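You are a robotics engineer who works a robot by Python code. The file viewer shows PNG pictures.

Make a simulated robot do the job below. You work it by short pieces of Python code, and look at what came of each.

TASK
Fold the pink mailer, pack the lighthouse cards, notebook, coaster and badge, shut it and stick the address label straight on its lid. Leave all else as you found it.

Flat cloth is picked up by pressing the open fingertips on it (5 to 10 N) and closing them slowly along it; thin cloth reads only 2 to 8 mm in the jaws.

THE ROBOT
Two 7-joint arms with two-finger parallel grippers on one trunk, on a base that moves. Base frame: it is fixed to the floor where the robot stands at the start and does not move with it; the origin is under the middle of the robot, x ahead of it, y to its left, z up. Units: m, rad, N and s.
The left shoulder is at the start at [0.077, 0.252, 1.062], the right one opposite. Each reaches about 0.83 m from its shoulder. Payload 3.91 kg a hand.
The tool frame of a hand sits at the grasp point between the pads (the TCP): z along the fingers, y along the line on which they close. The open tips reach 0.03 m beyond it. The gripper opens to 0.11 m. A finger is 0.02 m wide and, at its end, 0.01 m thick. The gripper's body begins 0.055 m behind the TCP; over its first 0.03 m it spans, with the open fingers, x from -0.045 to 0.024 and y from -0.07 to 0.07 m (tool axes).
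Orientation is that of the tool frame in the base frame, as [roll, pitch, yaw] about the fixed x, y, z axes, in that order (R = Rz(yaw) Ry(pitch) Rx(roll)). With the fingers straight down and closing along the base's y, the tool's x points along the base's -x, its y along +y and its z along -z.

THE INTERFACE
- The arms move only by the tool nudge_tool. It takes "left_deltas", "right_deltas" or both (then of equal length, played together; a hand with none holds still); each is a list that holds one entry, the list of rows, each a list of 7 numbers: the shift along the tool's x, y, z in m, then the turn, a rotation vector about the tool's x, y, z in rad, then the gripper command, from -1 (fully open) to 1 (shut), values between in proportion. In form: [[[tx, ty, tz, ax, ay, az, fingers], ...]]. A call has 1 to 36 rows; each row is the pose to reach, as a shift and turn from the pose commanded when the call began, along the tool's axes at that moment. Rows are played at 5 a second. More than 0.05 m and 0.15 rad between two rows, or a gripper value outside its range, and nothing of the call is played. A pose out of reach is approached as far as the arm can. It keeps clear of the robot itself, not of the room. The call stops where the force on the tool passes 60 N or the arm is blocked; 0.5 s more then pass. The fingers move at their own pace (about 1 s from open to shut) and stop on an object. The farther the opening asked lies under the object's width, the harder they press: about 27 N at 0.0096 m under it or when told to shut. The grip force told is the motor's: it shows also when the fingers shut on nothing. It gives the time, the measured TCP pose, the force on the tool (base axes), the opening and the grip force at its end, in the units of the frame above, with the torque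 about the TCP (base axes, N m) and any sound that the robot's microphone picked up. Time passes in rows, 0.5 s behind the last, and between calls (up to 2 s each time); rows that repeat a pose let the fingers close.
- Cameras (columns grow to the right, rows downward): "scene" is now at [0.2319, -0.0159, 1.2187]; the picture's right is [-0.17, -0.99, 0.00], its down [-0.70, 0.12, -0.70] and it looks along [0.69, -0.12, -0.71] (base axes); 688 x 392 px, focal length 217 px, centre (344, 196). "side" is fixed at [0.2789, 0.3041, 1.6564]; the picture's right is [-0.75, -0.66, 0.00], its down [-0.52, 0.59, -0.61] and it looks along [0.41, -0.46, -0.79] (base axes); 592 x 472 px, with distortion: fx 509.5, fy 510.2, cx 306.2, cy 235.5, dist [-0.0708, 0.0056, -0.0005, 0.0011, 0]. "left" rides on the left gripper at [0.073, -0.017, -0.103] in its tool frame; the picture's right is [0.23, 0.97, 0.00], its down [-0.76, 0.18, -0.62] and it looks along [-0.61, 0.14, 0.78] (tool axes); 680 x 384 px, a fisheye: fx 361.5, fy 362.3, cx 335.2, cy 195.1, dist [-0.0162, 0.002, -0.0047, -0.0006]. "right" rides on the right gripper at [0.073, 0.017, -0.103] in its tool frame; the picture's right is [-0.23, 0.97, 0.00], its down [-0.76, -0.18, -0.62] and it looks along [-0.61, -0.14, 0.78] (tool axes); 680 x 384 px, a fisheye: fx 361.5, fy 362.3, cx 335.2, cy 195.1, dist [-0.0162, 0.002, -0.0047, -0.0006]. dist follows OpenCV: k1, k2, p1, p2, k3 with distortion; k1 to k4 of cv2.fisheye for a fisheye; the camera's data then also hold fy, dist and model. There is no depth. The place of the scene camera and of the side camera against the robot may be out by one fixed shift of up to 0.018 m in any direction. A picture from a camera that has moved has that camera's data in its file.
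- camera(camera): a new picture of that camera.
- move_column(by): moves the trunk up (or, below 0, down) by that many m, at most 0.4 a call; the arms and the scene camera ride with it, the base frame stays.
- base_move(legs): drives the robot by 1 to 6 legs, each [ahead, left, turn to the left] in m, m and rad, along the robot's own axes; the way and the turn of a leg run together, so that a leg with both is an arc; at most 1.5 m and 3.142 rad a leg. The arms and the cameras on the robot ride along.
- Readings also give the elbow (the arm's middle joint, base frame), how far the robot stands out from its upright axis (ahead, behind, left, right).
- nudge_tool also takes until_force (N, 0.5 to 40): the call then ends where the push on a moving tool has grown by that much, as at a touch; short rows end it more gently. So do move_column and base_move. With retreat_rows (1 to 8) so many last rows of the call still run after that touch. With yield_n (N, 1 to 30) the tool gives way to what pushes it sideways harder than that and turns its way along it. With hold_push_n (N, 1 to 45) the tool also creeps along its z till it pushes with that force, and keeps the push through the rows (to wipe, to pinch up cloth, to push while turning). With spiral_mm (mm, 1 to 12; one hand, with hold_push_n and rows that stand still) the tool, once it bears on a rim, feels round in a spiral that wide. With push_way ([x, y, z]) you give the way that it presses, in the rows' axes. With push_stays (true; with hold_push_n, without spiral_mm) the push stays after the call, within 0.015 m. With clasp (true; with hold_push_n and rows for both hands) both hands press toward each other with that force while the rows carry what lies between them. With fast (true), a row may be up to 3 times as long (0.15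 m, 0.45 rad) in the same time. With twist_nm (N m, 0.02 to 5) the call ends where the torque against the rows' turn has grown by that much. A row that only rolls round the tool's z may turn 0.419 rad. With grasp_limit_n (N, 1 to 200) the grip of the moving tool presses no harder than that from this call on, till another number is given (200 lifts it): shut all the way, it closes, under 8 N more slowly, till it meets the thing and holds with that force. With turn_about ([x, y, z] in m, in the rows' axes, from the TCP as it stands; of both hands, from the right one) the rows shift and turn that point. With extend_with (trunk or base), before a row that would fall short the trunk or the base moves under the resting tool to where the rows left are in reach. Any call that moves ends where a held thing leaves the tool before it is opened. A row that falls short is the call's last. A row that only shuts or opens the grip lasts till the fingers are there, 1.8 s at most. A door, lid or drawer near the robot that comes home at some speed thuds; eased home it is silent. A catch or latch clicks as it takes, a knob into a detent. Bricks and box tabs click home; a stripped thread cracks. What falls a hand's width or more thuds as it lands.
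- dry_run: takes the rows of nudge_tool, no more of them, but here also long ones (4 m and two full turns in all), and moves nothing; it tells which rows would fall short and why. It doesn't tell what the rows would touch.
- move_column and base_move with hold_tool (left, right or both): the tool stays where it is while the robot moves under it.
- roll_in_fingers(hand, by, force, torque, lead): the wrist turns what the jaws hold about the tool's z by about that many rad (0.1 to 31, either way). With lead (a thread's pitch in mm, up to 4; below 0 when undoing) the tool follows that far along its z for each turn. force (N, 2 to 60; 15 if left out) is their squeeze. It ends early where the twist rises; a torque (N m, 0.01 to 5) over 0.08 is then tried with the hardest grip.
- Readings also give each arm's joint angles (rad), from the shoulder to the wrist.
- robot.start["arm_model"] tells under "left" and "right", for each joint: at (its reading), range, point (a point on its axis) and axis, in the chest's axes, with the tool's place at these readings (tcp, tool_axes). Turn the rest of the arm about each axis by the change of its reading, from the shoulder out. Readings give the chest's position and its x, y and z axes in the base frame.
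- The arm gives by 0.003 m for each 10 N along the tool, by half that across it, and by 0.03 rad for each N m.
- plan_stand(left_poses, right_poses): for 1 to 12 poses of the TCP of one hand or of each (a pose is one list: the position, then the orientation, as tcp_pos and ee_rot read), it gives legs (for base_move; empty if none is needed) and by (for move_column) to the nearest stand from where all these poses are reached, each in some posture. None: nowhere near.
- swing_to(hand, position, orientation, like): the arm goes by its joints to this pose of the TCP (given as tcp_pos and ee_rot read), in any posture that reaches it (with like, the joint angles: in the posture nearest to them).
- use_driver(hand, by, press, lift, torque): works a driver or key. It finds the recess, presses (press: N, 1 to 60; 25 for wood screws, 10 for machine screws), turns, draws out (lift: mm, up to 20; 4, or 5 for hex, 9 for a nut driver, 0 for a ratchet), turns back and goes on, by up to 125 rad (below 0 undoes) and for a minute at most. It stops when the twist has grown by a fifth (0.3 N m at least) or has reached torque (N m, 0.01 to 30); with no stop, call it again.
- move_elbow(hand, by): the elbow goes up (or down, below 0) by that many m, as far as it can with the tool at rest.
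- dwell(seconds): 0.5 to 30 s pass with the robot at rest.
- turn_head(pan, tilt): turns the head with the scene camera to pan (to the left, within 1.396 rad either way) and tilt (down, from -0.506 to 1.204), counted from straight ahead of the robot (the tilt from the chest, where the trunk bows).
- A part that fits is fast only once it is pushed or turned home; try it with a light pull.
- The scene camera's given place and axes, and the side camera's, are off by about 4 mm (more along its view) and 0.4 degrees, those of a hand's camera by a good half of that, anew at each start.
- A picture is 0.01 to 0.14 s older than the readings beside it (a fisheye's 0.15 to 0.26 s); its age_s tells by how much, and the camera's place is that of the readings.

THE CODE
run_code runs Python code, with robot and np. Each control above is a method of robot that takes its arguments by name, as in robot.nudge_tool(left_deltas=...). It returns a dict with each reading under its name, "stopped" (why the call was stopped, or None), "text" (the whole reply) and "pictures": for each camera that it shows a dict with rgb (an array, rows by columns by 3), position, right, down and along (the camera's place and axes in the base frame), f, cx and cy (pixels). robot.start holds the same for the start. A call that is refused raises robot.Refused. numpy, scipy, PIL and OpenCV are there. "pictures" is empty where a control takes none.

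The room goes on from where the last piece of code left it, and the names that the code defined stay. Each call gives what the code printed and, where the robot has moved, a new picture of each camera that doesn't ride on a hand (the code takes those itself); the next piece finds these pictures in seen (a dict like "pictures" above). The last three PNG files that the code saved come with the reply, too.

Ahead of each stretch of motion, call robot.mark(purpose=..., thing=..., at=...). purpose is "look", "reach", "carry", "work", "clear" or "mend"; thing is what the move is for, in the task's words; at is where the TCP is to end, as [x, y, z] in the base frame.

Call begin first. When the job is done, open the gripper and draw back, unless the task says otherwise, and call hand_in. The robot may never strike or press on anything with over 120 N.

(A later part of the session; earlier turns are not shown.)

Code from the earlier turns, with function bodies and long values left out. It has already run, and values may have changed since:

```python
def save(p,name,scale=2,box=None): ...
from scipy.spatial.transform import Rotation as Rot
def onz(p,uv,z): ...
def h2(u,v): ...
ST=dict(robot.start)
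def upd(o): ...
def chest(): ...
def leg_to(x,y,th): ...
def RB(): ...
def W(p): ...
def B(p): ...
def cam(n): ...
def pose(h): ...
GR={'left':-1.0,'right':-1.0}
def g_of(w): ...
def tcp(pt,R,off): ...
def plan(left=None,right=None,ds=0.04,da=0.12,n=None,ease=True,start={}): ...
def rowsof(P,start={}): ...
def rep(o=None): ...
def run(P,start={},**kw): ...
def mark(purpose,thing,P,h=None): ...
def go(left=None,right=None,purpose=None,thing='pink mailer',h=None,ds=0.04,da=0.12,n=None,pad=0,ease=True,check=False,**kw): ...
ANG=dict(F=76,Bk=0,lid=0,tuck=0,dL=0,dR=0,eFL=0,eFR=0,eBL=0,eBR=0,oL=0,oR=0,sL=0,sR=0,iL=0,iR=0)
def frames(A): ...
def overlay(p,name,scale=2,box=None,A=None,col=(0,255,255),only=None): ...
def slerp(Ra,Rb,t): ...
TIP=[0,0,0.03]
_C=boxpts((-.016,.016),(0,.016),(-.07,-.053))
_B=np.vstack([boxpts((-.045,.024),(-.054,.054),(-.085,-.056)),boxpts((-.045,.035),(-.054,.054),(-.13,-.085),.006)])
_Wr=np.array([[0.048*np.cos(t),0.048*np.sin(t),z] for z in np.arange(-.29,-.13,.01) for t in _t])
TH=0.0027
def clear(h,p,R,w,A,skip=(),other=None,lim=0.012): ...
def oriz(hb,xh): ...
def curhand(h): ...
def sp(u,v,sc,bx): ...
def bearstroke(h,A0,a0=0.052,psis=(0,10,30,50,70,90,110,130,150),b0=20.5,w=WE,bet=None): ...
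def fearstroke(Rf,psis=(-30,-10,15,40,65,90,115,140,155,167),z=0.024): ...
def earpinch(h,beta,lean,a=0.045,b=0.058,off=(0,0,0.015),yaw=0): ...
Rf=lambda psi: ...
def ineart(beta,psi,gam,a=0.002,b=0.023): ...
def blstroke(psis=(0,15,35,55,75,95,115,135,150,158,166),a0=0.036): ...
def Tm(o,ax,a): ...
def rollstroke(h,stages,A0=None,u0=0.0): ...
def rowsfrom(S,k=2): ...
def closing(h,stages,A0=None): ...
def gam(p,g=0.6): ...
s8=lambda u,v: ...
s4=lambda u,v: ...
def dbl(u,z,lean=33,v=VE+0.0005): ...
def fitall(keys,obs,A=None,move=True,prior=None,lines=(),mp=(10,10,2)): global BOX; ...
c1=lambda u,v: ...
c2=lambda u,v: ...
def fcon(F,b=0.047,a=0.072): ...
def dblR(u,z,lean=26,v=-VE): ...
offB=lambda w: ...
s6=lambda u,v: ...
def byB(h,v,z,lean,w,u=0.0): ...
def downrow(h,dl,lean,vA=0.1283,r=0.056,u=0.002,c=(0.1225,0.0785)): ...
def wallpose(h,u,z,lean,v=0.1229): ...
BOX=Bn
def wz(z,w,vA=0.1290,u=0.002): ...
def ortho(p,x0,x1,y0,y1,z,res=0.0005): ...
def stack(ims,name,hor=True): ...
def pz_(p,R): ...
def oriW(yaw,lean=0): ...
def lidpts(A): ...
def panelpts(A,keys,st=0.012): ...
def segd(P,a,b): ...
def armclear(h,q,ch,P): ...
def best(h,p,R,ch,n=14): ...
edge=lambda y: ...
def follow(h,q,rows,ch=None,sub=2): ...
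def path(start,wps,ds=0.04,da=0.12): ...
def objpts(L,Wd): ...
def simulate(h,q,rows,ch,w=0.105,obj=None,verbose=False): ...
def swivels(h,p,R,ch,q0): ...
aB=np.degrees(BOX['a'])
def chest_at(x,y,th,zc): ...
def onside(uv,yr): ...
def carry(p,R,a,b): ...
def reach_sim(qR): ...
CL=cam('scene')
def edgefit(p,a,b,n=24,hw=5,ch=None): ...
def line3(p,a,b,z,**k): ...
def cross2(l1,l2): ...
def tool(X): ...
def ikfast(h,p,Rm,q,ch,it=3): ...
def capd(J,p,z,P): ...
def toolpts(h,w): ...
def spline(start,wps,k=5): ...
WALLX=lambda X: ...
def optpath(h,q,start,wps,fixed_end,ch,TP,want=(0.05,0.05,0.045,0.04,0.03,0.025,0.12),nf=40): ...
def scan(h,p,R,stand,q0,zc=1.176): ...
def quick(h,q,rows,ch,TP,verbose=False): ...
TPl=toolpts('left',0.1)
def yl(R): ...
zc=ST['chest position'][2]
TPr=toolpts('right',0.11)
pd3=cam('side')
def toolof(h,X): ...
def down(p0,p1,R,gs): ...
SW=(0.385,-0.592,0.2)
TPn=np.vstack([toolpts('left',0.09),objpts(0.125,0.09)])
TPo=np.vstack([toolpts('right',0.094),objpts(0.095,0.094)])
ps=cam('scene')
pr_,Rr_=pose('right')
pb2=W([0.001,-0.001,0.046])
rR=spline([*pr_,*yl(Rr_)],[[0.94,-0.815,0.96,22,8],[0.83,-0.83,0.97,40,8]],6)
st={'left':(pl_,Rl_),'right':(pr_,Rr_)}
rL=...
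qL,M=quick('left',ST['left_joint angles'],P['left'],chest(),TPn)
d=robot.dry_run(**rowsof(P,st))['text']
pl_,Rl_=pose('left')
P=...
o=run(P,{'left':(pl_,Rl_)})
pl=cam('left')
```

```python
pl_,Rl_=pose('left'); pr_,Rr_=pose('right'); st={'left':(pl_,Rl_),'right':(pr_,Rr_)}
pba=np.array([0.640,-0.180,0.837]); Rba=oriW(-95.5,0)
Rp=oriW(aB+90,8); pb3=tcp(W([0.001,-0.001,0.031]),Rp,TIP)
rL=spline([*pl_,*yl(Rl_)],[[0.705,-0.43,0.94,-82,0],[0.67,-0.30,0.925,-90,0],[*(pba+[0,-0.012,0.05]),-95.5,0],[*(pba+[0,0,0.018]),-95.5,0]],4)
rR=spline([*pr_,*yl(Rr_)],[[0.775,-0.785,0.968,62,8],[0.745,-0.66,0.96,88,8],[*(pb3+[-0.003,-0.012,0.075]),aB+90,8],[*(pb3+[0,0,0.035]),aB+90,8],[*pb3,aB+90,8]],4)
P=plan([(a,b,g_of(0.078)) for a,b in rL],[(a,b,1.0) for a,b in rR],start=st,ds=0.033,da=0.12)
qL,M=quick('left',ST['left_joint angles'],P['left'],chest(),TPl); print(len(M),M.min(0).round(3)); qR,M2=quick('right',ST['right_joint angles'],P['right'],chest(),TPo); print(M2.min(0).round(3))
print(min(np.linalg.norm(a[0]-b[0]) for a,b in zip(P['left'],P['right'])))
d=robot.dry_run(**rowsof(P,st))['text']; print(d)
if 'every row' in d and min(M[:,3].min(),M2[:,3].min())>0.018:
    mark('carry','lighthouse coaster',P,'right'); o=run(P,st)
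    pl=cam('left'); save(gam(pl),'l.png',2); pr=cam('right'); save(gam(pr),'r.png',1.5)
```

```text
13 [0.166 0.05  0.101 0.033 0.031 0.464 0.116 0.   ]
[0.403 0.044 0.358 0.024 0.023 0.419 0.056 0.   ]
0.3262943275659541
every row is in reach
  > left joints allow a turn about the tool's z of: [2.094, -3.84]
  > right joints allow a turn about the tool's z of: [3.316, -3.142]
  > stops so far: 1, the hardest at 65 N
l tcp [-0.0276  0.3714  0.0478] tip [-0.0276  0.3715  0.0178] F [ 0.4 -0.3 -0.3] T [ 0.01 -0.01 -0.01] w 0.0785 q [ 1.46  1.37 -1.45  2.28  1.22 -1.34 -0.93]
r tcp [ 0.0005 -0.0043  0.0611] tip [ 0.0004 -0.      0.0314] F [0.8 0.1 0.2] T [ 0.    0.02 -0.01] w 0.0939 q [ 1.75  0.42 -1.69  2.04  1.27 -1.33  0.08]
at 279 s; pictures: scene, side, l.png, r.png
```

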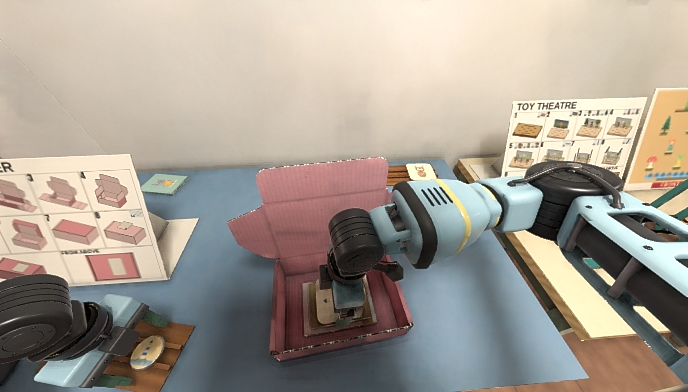

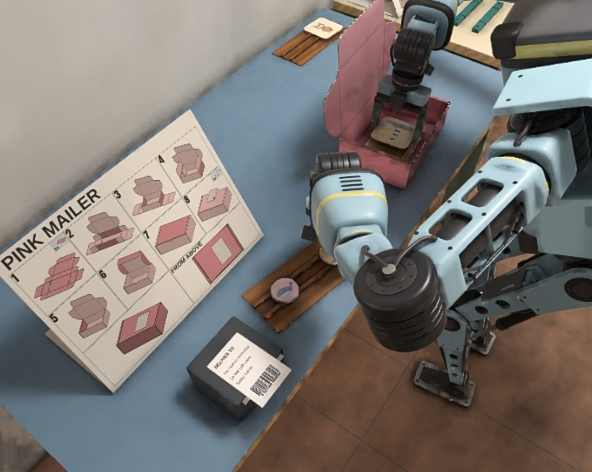

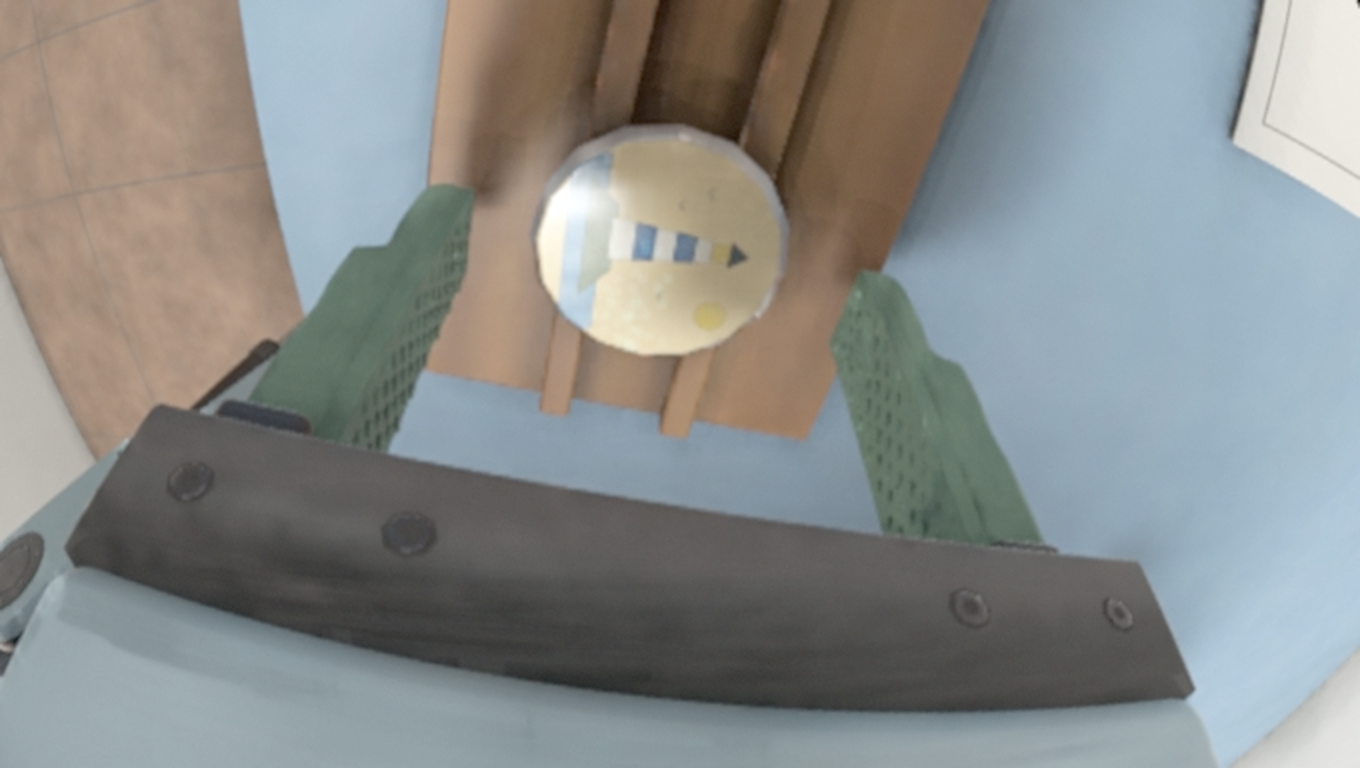

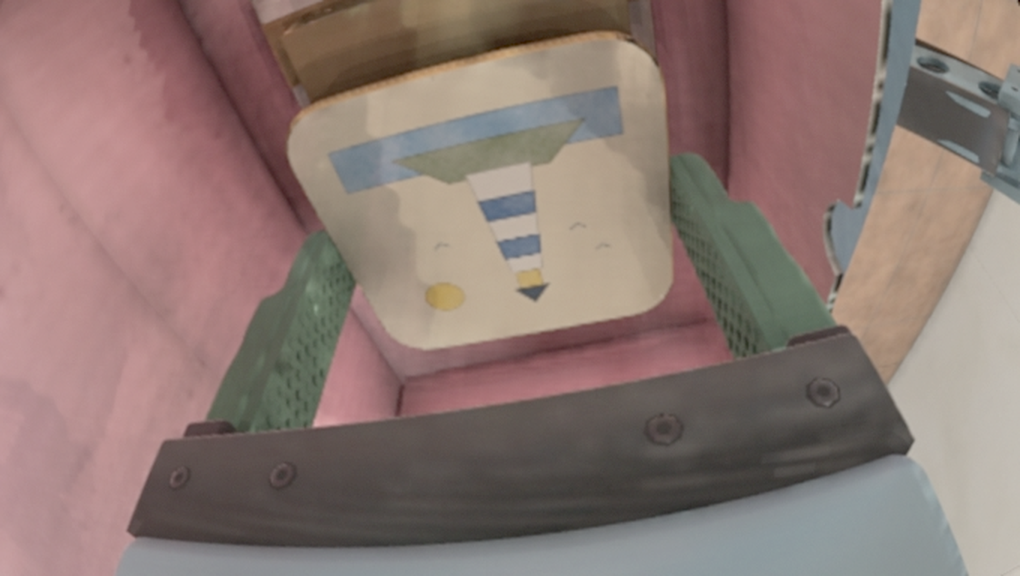

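```python
E=[(537,240),(560,305),(600,342),(655,355),(720,343),(765,305),(781,245),(765,190),(720,150),(660,137),(600,150),(553,190)]
X=np.vstack([onz(pl,h2(*uv),0.815) for uv in E])[:,:2]; A_=np.c_[2*X,np.ones(len(X))]; s=np.linalg.lstsq(A_,(X**2).sum(1),rcond=None)[0]; cb=s[:2]; print(cb,np.sqrt(s[2]+cb@cb),pose('left')[0])
pr_,Rr_=pose('right')
o=go(right=[(pr_-[0,0,0.010],Rr_,1.0)],purpose='carry',thing='lighthouse coaster',n=4,ease=False,until_force=3)
pr_,Rr_=pose('right'); pl_,Rl_=pose('left'); gl=np.r_[cb,0.8372]
if np.linalg.norm(cb-pl_[:2])<0.008:
    P={'right':[(pr_+[0,0,0.0005],Rr_,g_of(0.106)),(pr_+[0,0,0.01],Rr_,g_of(0.106)),(pr_+[0,0,0.04],Rr_,g_of(0.106)),(pr_+[0.002,-0.015,0.072],Rr_,g_of(0.10)),(pr_+[0.006,-0.045,0.088],Rr_,g_of(0.09))],
       'left':[(np.r_[cb,0.846],Rl_,g_of(0.075)),(np.r_[cb,0.839],Rl_,g_of(0.07)),(gl,Rl_,g_of(0.062)),(gl,Rl_,1.0),(gl,Rl_,1.0)]}
    mark('reach','lighthouse badge',P,'left'); o=run(P,{'left':(pl_,Rl_),'right':(pr_,Rr_)}); print(o['left_gripper_force'])
    pl=cam('left'); save(gam(pl),'l.png',1.5); pr=cam('right'); save(gam(pr),'r.png',1.5)
```

```text
[ 0.6406 -0.1817] 0.02656569176343435 [ 0.6424 -0.1815  0.8511]
STOPPED: stopped in row 4 (right hand): the force on the tool changed by as much as was asked; the commanded pose now lies on the row's line, as far along as the tool got
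  > right joints allow a turn about the tool's z of: [3.316, -3.142]
  > stops so far: 1, the hardest at 65 N
  > stopped in row 4 (right hand): the force on the tool changed by as much as was asked; the commanded pose now lies on the row's line, as far along as the tool got
l tcp [-0.0279  0.3712  0.0478] tip [-0.0279  0.3713  0.0178] F [ 0.3  0.1 -0.1] T [ 0.01 -0.02  0.03] w 0.0785 q [ 1.46  1.36 -1.45  2.28  1.22 -1.34 -0.92]
r tcp [ 0.0021 -0.003   0.0495] tip [0.0021 0.0014 0.0198] F [-0.5 -0.2  0. ] T [ 0.01 -0.    0.01] w 0.0939 q [ 1.73  0.42 -1.7   2.02  1.25 -1.32  0.07]
  > left joints allow a turn about the tool's z of: [2.094, -3.84]
  > right joints allow a turn about the tool's z of: [2.967, -2.967]
  > stops so far: 1, the hardest at 65 N
l tcp [-0.0292  0.3722  0.0358] tip [-0.0292  0.3723  0.0058] F [-0.  -0.5  2.8] T [ 0.02  0.02 -0.02] w 0.0549 q [ 1.43  1.36 -1.47  2.26  1.19 -1.31 -0.92]
r tcp [-0.0016 -0.0481  0.1382] tip [-0.0016 -0.044   0.1085] F [-0.9  0.5  0.5] T [-0.01  0.   -0.01] w 0.0898 q [ 1.86  0.57 -1.57  2.19  1.44 -1.44  0.05]
26.7
at 282 s; pictures: scene, side, l.png, r.png
```

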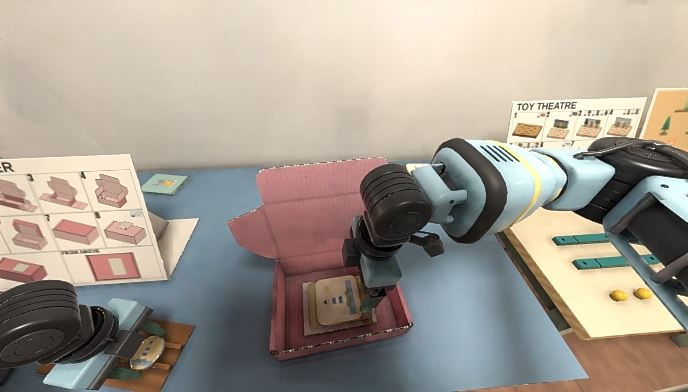

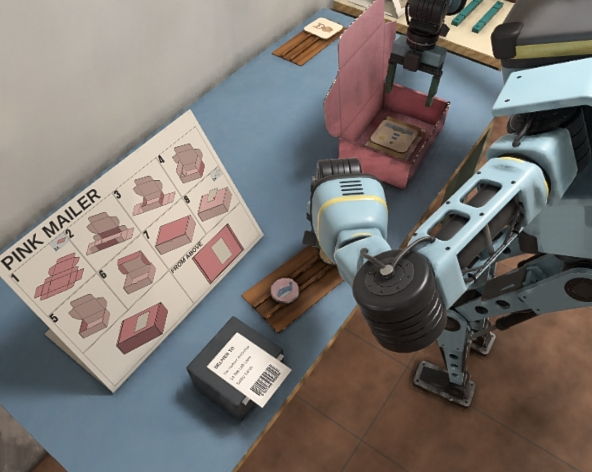

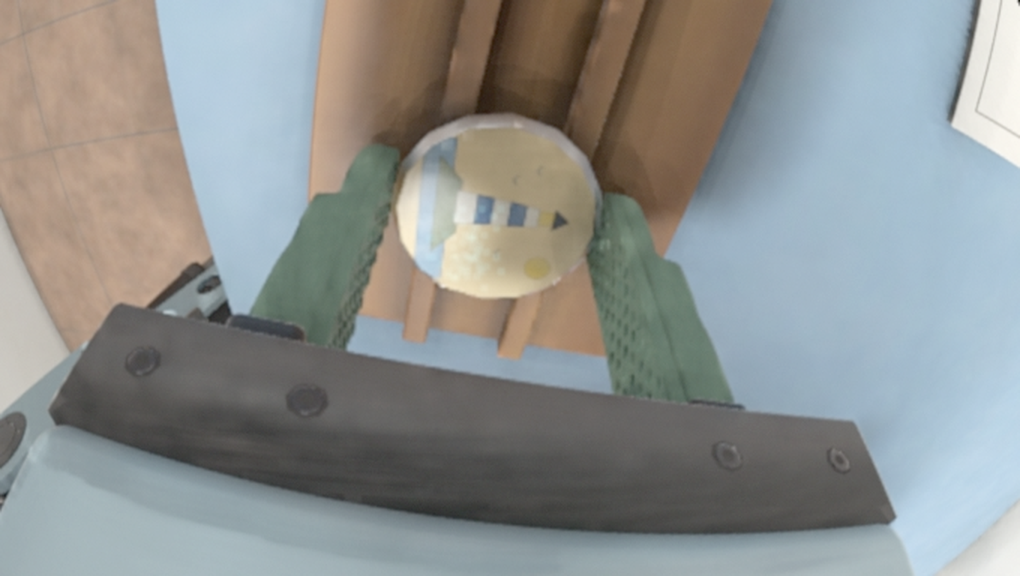

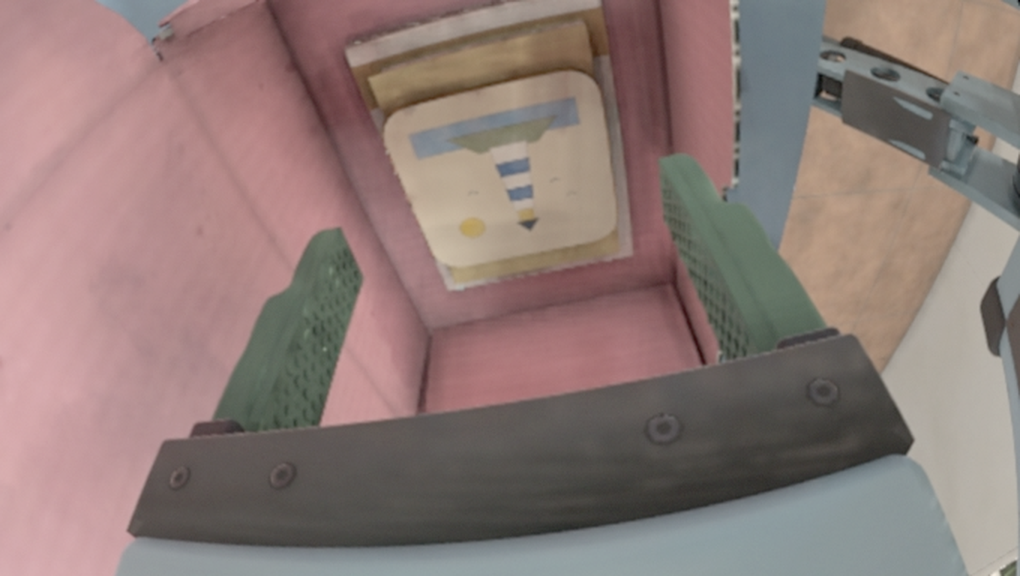

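```python
SB_=tuple(np.r_[W([-0.455,0.012,0])[:2],BOX['a']]); print(SB_); chB=chest_at(*SB_,zc)
def pf(name,A): T=frames(A)[name]; return (lambda a,b,n=0:W((T@np.array([a,b,n,1.]))[:3])),(lambda d:RB().apply(T[:3,:3]@np.array(d,float)))
def axes(z,x):
    z=np.array(z,float); z/=np.linalg.norm(z); x=np.array(x,float); x-=z*(x@z); x/=np.linalg.norm(x); return Rot.from_matrix(np.c_[x,np.cross(z,x),z])
def tuckpose(tau,A=None,b=0.045,v=-0.096,inc=10):
    A=dict(A or ANG,tuck=tau); P_,D_=pf('tuck',A); t=np.radians(inc)
    R=axes(D_([-np.sin(t),np.cos(t),0]),D_([-1,0,0])); return tcp(P_(b,v,-TH/2),R,TIP),R
def dustpose(h,dl,A=None,a=0.116,b=0.036,beta=33):
    s=1 if h=='left' else -1; n='dL' if s>0 else 'dR'; A=dict(A or ANG); A[n]=dl; P_,D_=pf(n,A); t=np.radians(beta)
    R=axes(D_([-np.sin(t),-s*np.cos(t),0]),D_([-1,0,0])); return tcp(P_(a,s*b,-TH/2),R,TIP),R
for tau in (0,45,90,110,128):
    p_,R_=tuckpose(tau); print(tau,B(p_+R_.apply(TIP)).round(3),clear('right',p_,R_,0.003,dict(ANG,tuck=tau),skip=[('f','tuck')],lim=0.02))
for dl in (0,30,65):
    p_,R_=dustpose('right',dl); print(dl,B(p_+R_.apply(TIP)).round(3),B(p_-R_.apply([0,0,0.19])).round(3),clear('right',p_,R_,0.003,dict(ANG,tuck=55,dR=dl),skip=[('f','dR')],lim=0.02))
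pr_,Rr_=pose('right'); q=np.array(ST['right_joint angles'])
rows=path(carry(pr_,Rr_,tuple(ST['robot x, y, heading']),SB_),[(W([0.0,-0.2,0.22]),slerp(Rr_,tuckpose(0)[1],0.6)),(tuckpose(0,v=-0.14)),tuckpose(0)]+[tuckpose(t) for t in range(8,129,8)]+[tuckpose(t) for t in range(120,54,-8)]+[tuckpose(55,v=-0.15),dustpose('right',0,b=0.09),dustpose('right',0)]+[dustpose('right',d) for d in range(5,66,5)])
q,M=quick('right',q,rows,chB,TPr); print(M[:,6].round(2),M[:,7].max(),q.round(2))
```

```text
(np.float64(0.2968709792360761), np.float64(-0.6202744872333639), np.float64(0.20453792991844513))
0 [ 0.109 -0.096  0.283] {}
45 [ 0.076 -0.096  0.273] {}
90 [ 0.06  -0.096  0.243] {}
110 [ 0.061 -0.096  0.227] {'body/dR': 14}
128 [ 0.066 -0.096  0.215] {'f+/lid': 20, 'body/dR': 1}
0 [ 0.1   -0.15   0.191] [ 0.112 -0.335  0.31 ] {}
30 [ 0.082 -0.146  0.193] [ 0.003 -0.305  0.322] {}
65 [ 0.067 -0.13   0.195] [-0.087 -0.208  0.331] {}
[ 0.33  0.34  0.37  0.42  0.49  0.58  0.61  0.51  0.42  0.34  0.3   0.33  0.36  0.38  0.41  0.43  0.45  0.47  0.48  0.5   0.51  0.52  0.53  0.46  0.33  0.19
  0.05 -0.08 -0.22 -0.36 -0.36 -0.22 -0.08  0.06  0.19  0.33  0.47  0.53  0.52  0.51  0.49  0.43  0.41  0.44  0.47  0.49  0.52  0.54  0.56  0.57  0.58  0.61
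  0.65  0.71  0.77  0.66  0.56  0.46  0.38  0.31  0.25  0.22] 0.00012198280064062868 [ 1.73  0.97 -1.4   2.3   0.71 -1.07  1.07]
at 282 s; pictures: none, as the robot has not moved
```

```python
for inc in (0,10,20,30):
    q=np.array(ST['right_joint angles'])
    rows=path(carry(pr_,Rr_,tuple(ST['robot x, y, heading']),SB_),[(W([0.0,-0.2,0.22]),slerp(Rr_,tuckpose(0,inc=inc)[1],0.6)),(tuckpose(0,v=-0.14,inc=inc)),tuckpose(0,inc=inc)])
    q,M=quick('right',q,rows,chB,TPr); out=[q.round(2)]
    for t0_,t1_ in((0,60),(60,100),(100,118)):
        q,M=quick('right',q,[tuckpose(t,inc=inc) for t in np.linspace(t0_,t1_,9)],chB,TPr); out.append(q.round(2))
    print(inc,*out,clear('right',*tuckpose(118,inc=inc),0.003,dict(ANG,tuck=118),skip=[('f','tuck')],lim=0.02),sep='\n   ')
```

```text
0
   [ 1.49  0.76 -1.02  1.43  2.68 -1.03 -1.31]
   [ 1.25  0.78 -0.77  1.62  2.49 -1.01 -2.24]
   [ 1.1   0.71 -0.62  1.62  2.37 -1.07 -2.92]
   [ 1.06  0.66 -0.57  1.59  2.31 -1.12 -3.24]
   {'body/dR': 0}
10
   [ 1.59  0.77 -1.07  1.44  2.54 -1.07 -1.17]
   [ 1.27  0.87 -0.82  1.78  2.36 -0.81 -2.09]
   [ 1.    0.77 -0.59  1.79  2.3  -0.83 -2.86]
   [ 0.93  0.69 -0.51  1.73  2.28 -0.91 -3.23]
   {'body/dR': 6}
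20
   [ 1.7   0.76 -1.12  1.44  2.4  -1.14 -1.04]
   [ 1.35  0.97 -0.92  1.92  2.15 -0.63 -1.85]
   [ 0.92  0.83 -0.59  1.94  2.2  -0.57 -2.77]
   [ 0.8   0.68 -0.44  1.85  2.23 -0.71 -3.21]
   {'body/dR': 19}
30
   [ 1.79  0.73 -1.17  1.42  2.27 -1.22 -0.92]
   [ 1.51  1.04 -1.1   2.05  1.8  -0.49 -1.43]
   [ 0.92  0.92 -0.69  2.07  2.   -0.27 -2.57]
   [ 0.68  0.64 -0.39  1.95  2.11 -0.52 -3.16]
   {}
at 282 s; pictures: none, as the robot has not moved
```

```python
pl_,Rl_=pose('left'); robot.mark(purpose='carry',thing='lighthouse badge',at=[float(x) for x in W([0,0,0.058])])
o=go(left=[(pl_+[0,0,0.02],Rl_,1.0),(pl_+[0.05,-0.02,0.085],oriW(-90,0),1.0)],ds=0.03)
o=upd(robot.base_move(legs=[leg_to(*SB_)])); rep(o); print(ST['robot x, y, heading'])
pl_,Rl_=pose('left'); pr_,Rr_=pose('right'); st={'left':(pl_,Rl_),'right':(pr_,Rr_)}
pb4=W([0.001,0,0.062])
rL=spline([*pl_,*yl(Rl_)],[[0.655,-0.32,0.942,-84,0],[0.705,-0.45,0.942,-80,0],[*(pb4+[-0.004,0.012,0.06]),aB-90,0],[*(pb4+[0,0,0.025]),aB-90,0],[*pb4,aB-90,0]],4)
tp=tuckpose(0,v=-0.135,inc=20)
wR=[(W([-0.05,-0.16,0.19]),slerp(Rr_,tp[1],0.45),g_of(0.06)),(W([0.04,-0.19,0.27]),slerp(Rr_,tp[1],0.85),g_of(0.045)),(*tp,g_of(0.04))]
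P=plan([(a,b,1.0) for a,b in rL],wR,start=st,ds=0.036,da=0.125)
TPb=np.vstack([toolpts('left',0.055),objpts(0.05,0.05)])
qL,M=quick('left',ST['left_joint angles'],P['left'],chest(),TPb); print(len(M),M.min(0).round(3)); qR,M2=quick('right',ST['right_joint angles'],P['right'],chest(),toolpts('right',0.05)); print(M2.min(0).round(3),M2[:,3].round(3))
print(min(np.linalg.norm(a[0]-b[0]) for a,b in zip(P['left'],P['right'])))
print(robot.dry_run(**rowsof(P,st))['text'])
ps=cam('scene'); overlay(gam(ps),'s.png',4,(200,130,500,370))
```

```text
> left joints allow a turn about the tool's z of: [2.094, -3.84]
  > stops so far: 1, the hardest at 65 N
l tcp [0.0141 0.3434 0.1205] tip [0.0142 0.3434 0.0905] F [0.2 0.3 0. ] T [ 0.01 -0.    0.03] w 0.0549 q [ 1.59  1.24 -1.31  2.23  1.4  -1.56 -0.8 ]
r tcp [-0.0014 -0.0478  0.138 ] tip [-0.0014 -0.0438  0.1083] F [-0.6  0.2  0. ] T [ 0.01 -0.   -0.01] w 0.0898 q [ 1.86  0.57 -1.57  2.19  1.44 -1.44  0.05]
  > stops so far: 1, the hardest at 65 N
l tcp [-0.0706  0.333   0.1203] tip [-0.0707  0.333   0.0903] F [ 0.1 -0.5  0.6] T [ 0.01 -0.02  0.  ] w 0.0549 q [ 1.59  1.24 -1.31  2.23  1.4  -1.56 -0.8 ]
r tcp [-0.0877 -0.058   0.1375] tip [-0.0877 -0.0538  0.1078] F [-0.1  0.6 -0.1] T [ 0.02 -0.   -0.02] w 0.0898 q [ 1.86  0.57 -1.57  2.19  1.44 -1.44  0.05]
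[0.2932, -0.6188, 0.208]
11 [0.243 0.044 0.196 0.036 0.033 0.465 0.273 0.   ]
[0.526 0.105 0.499 0.032 0.046 0.316 0.287 0.   ] [0.126 0.119 0.111 0.102 0.092 0.076 0.056 0.042 0.037 0.032 0.035]
0.2565976652001389
every row is in reach
at 284 s; pictures: scene, side, s.png
```

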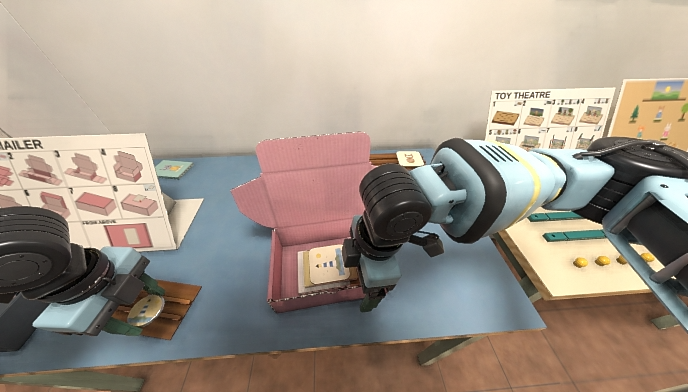

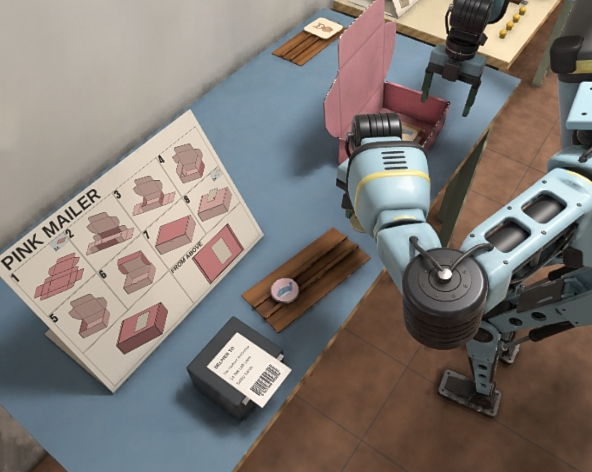

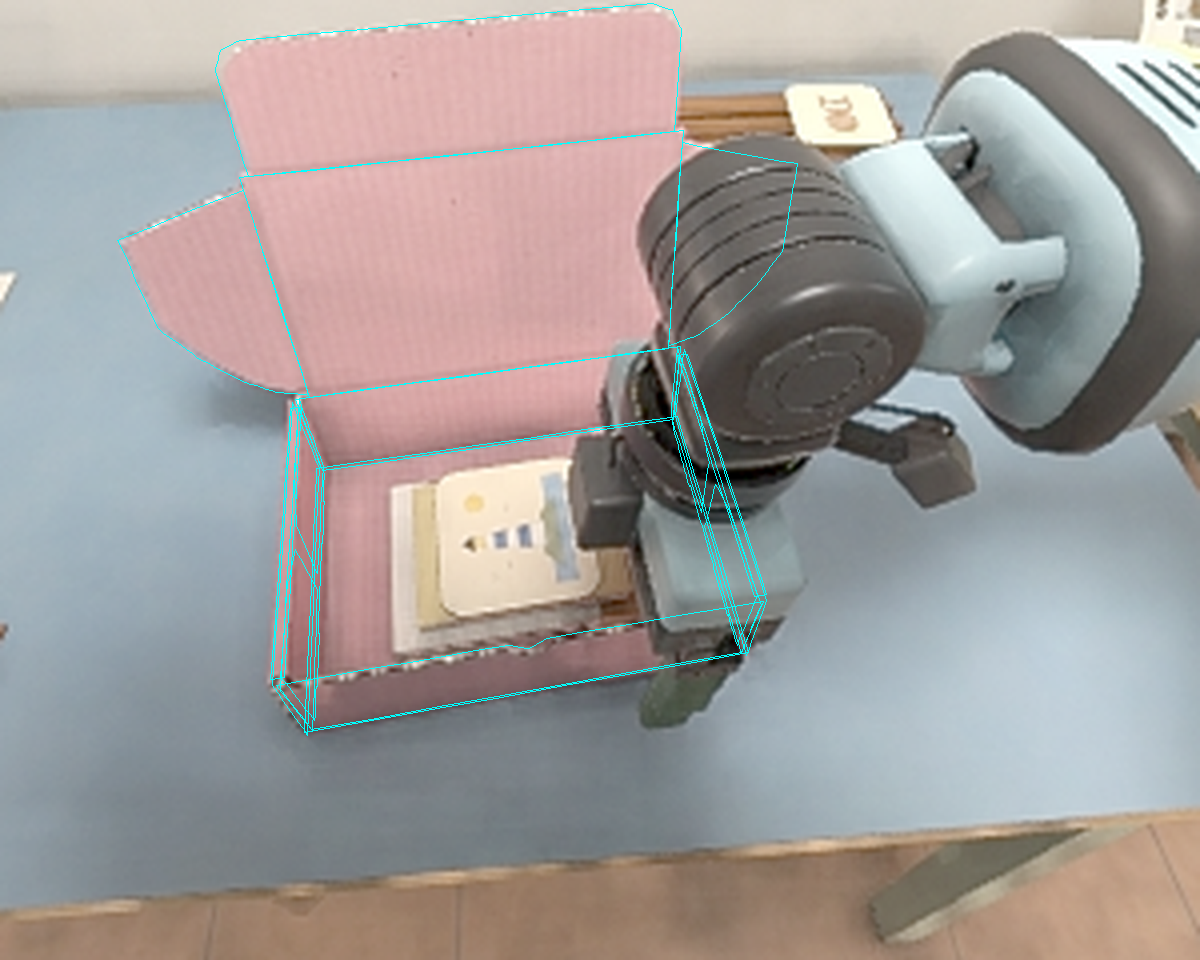

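```python
mark('carry','lighthouse badge',P,'left'); o=run(P,st)
pl_,Rl_=pose('left')
o=go(left=[(pl_-[0,0,0.009],Rl_,1.0)],n=3,ease=False,until_force=3)
pl=cam('left'); save(gam(pl),'l.png',1.5); pr=cam('right'); overlay(gam(pr),'r.png',2)
print(_B.min(0),_B.max(0),_Wr.min(0),_Wr.max(0),_C.min(0),_C.max(0))
```

```text
> left joints allow a turn about the tool's z of: [2.793, -3.491]
  > right joints allow a turn about the tool's z of: [4.363, -2.094]
  > stops so far: 1, the hardest at 65 N
l tcp [0.0026 0.0007 0.0631] tip [0.0026 0.0005 0.0331] F [-0.1 -0.5 -0.8] T [ 0.03 -0.03  0.02] w 0.0549 q [ 1.62  0.19 -1.46  1.59  1.21 -1.62 -0.2 ]
r tcp [ 0.1105 -0.1639  0.2931] tip [ 0.1093 -0.1357  0.2829] F [-0.2 -0.5 -0.4] T [ 0.02 -0.01 -0.01] w 0.0399 q [ 1.68  0.83 -1.1   1.42  2.43 -1.21 -1.08]
STOPPED: stopped in row 3 (left hand): the force on the tool changed by as much as was asked; the commanded pose now lies on the row's line, as far along as the tool got
  > left joints allow a turn about the tool's z of: [2.793, -3.491]
  > stops so far: 1, the hardest at 65 N
  > stopped in row 3 (left hand): the force on the tool changed by as much as was asked; the commanded pose now lies on the row's line, as far along as the tool got
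l tcp [0.002  0.0001 0.0559] tip [ 0.0021 -0.      0.0259] F [0.6 0.2 0.5] T [-0.   -0.02 -0.01] w 0.0549 q [ 1.61  0.18 -1.46  1.58  1.2  -1.61 -0.2 ]
r tcp [ 0.1101 -0.1641  0.2932] tip [ 0.109  -0.1359  0.283 ] F [-0.5 -0.5  0.8] T [ 0.01 -0.02  0.  ] w 0.0399 q [ 1.68  0.83 -1.1   1.42  2.43 -1.21 -1.08]
[-0.045 -0.054 -0.13 ] [ 0.035  0.054 -0.056] [-0.048 -0.048 -0.29 ] [ 0.048  0.048 -0.14 ] [-0.016  0.    -0.07 ] [ 0.016  0.016 -0.053]
at 289 s; pictures: scene, side, l.png, r.png
```

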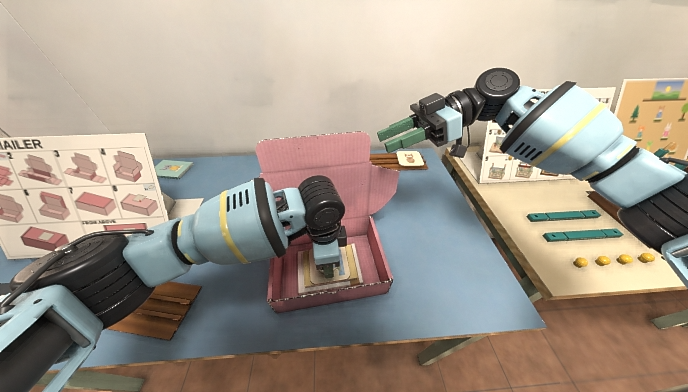

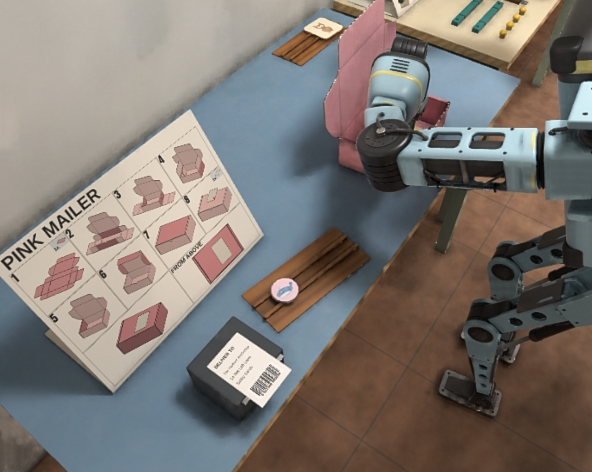

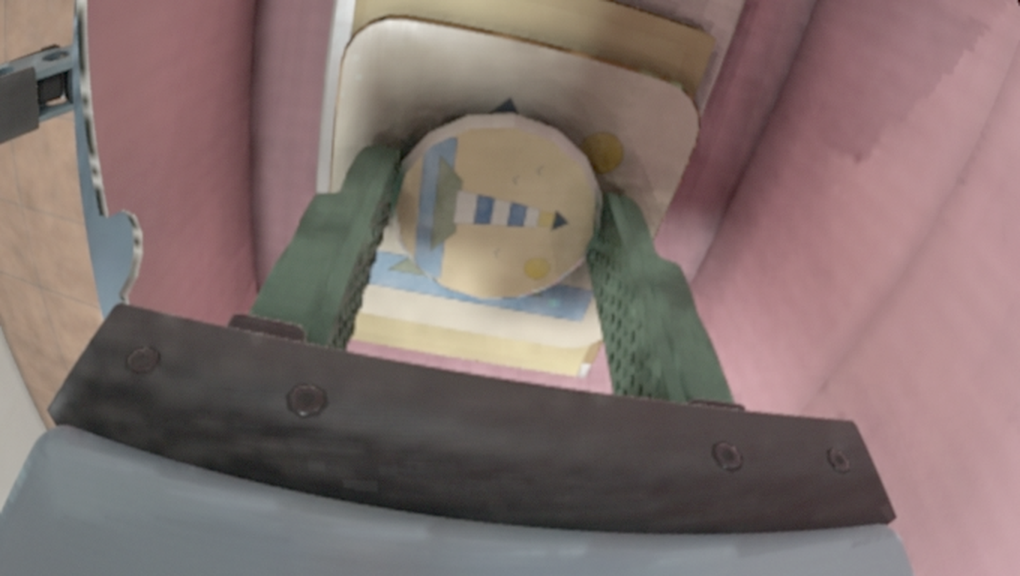

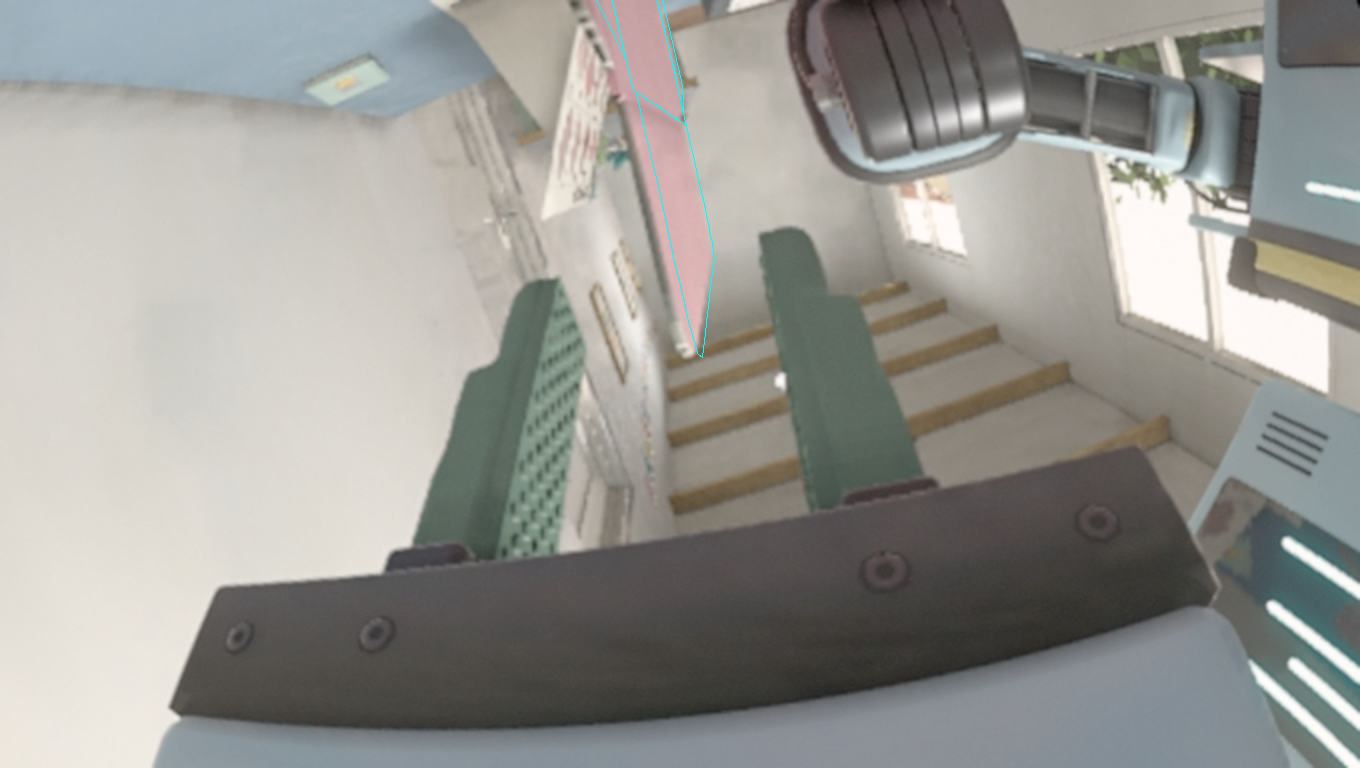

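```python
pl_,Rl_=pose('left')
P={'left':[(pl_+[0,0,0.001],Rl_,g_of(0.068)),(pl_+[0,0,0.014],Rl_,g_of(0.068)),(pl_+[0,0,0.045],Rl_,g_of(0.068)),(pl_+[-0.004,0.012,0.078],Rl_,g_of(0.06))]}
mark('clear','lighthouse badge',P,'left'); o=run(P,{'left':(pl_,Rl_)})
pl=cam('left'); save(gam(pl),'l.png',1.5)
pl_,Rl_=pose('left'); dp=dustpose('left',0,a=0.145,b=0.088)
wL=[(W([-0.01,0.10,0.185]),slerp(Rl_,dp[1],0.3),g_of(0.05)),(W([0.025,0.205,0.23]),slerp(Rl_,dp[1],0.75),g_of(0.045)),(*dp,g_of(0.04))]
st={'left':(pl_,Rl_)}; P=plan(wL,None,start=st,ds=0.036,da=0.125)
qL,M=quick('left',ST['left_joint angles'],P['left'],chest(),toolpts('left',0.045)); print(len(M),M.min(0).round(3),M[:,3].round(3),qL.round(2))
print(clear('right',*tuckpose(115,v=-0.090,inc=20),0.003,dict(ANG,tuck=115),skip=[('f','tuck')],lim=0.025))
if M[:,3].min()>0.015 and M[:,6].min()>0.05:
    mark('reach',"pink mailer's left dust flap",P,'left'); o=run(P,st)
    pl=cam('left'); overlay(gam(pl),'l2.png',2); ps=cam('scene'); overlay(gam(ps),'s.png',4,(180,100,480,340))
```

```text
> left joints allow a turn about the tool's z of: [2.793, -3.142]
  > stops so far: 1, the hardest at 65 N
l tcp [-0.0023  0.0145  0.1341] tip [-0.0023  0.0145  0.1041] F [-1.1  0.1  0.4] T [-0.02  0.    0.03] w 0.0601 q [ 1.7   0.22 -1.36  1.69  1.31 -1.74 -0.16]
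r tcp [ 0.1102 -0.1638  0.2931] tip [ 0.1091 -0.1356  0.2829] F [-0.5 -0.5 -0.4] T [-0.   -0.01 -0.03] w 0.0399 q [ 1.68  0.83 -1.1   1.42  2.43 -1.21 -1.08]
9 [0.114 0.058 0.107 0.014 0.064 0.381 0.295 0.   ] [0.05  0.055 0.057 0.051 0.053 0.047 0.022 0.014 0.032] [ 1.46  0.77 -0.77  1.41  2.03 -1.47 -0.99]
{'body/dR': 23}
at 290 s; pictures: scene, side, l.png
```

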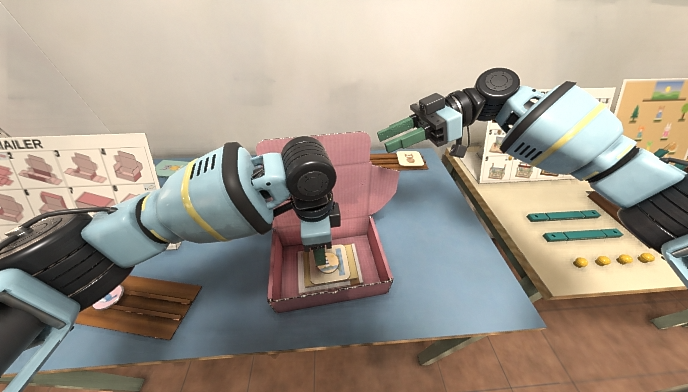

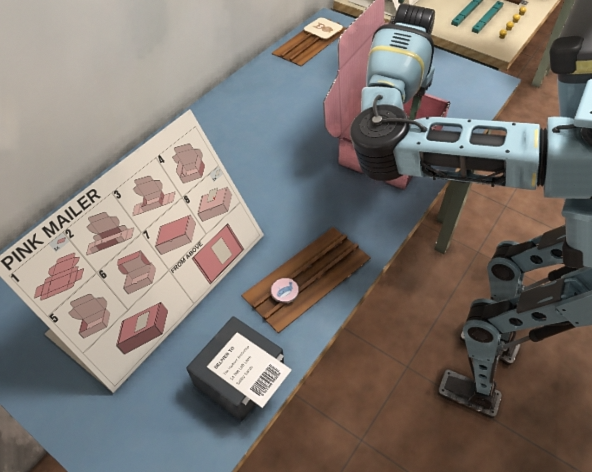

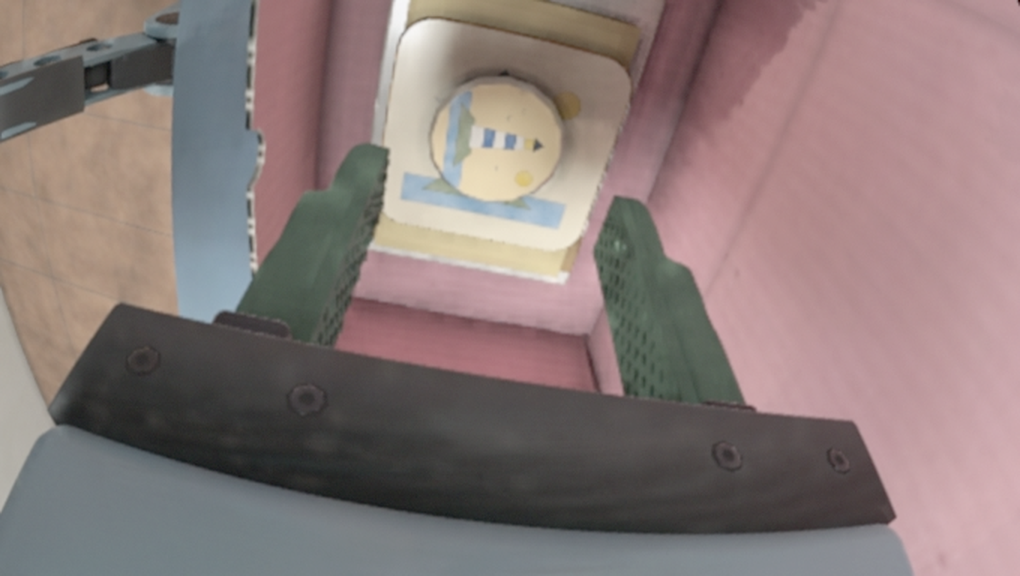

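```python
dp=dustpose('left',0,a=0.152,b=0.095); dg=dustpose('left',0)
wL=[(W([-0.01,0.11,0.185]),slerp(Rl_,dp[1],0.3),g_of(0.05)),(W([0.025,0.215,0.235]),slerp(Rl_,dp[1],0.75),g_of(0.045)),(*dp,g_of(0.04)),(*dg,g_of(0.03))]
tg=tuckpose(0,v=-0.090,inc=20)
st={'left':pose('left'),'right':pose('right')}; P=plan(wL,None,start=st,ds=0.034,da=0.125); n=len(P['left'])
P['right']=[(*st['right'],GR['right'])]*(n-3)+[(st['right'][0]+(tg[0]-st['right'][0])*f,tg[1],g_of(w)) for f,w in((0.35,0.04),(0.75,0.035),(1,0.03))]
qL,M=quick('left',ST['left_joint angles'],P['left'],chest(),toolpts('left',0.04)); print(len(M),M.min(0).round(3),M[:,3].round(3))
if M[:-2,3].min()>0.016:
    mark('reach',"pink mailer's lid flaps",P,'left'); o=run(P,st)
    pl=cam('left'); overlay(gam(pl),'l2.png',2); ps=cam('scene'); overlay(gam(ps),'s.png',4,(180,100,480,340)); pr=cam('right'); overlay(gam(pr),'r.png',2)
```

```text
12 [0.115 0.057 0.11  0.019 0.065 0.38  0.289 0.   ] [0.05  0.052 0.056 0.056 0.056 0.053 0.048 0.023 0.03  0.025 0.019 0.019]
  > left joints allow a turn about the tool's z of: [2.094, -4.363]
  > right joints allow a turn about the tool's z of: [4.189, -2.094]
  > stops so far: 1, the hardest at 65 N
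l tcp [0.1023 0.1723 0.2066] tip [0.1005 0.1471 0.1904] F [0.8 0.5 0.7] T [ 0.01 -0.01  0.02] w 0.0299 q [ 1.41  0.69 -0.81  1.46  1.96 -1.36 -0.95]
r tcp [ 0.1089 -0.1187  0.295 ] tip [ 0.1078 -0.0905  0.2848] F [0.1 0.5 0. ] T [-0.01 -0.01  0.02] w 0.0297 q [ 1.68  0.76 -1.1   1.46  2.37 -1.13 -1.02]
at 293 s; pictures: scene, side, l2.png, s.png, r.png
```

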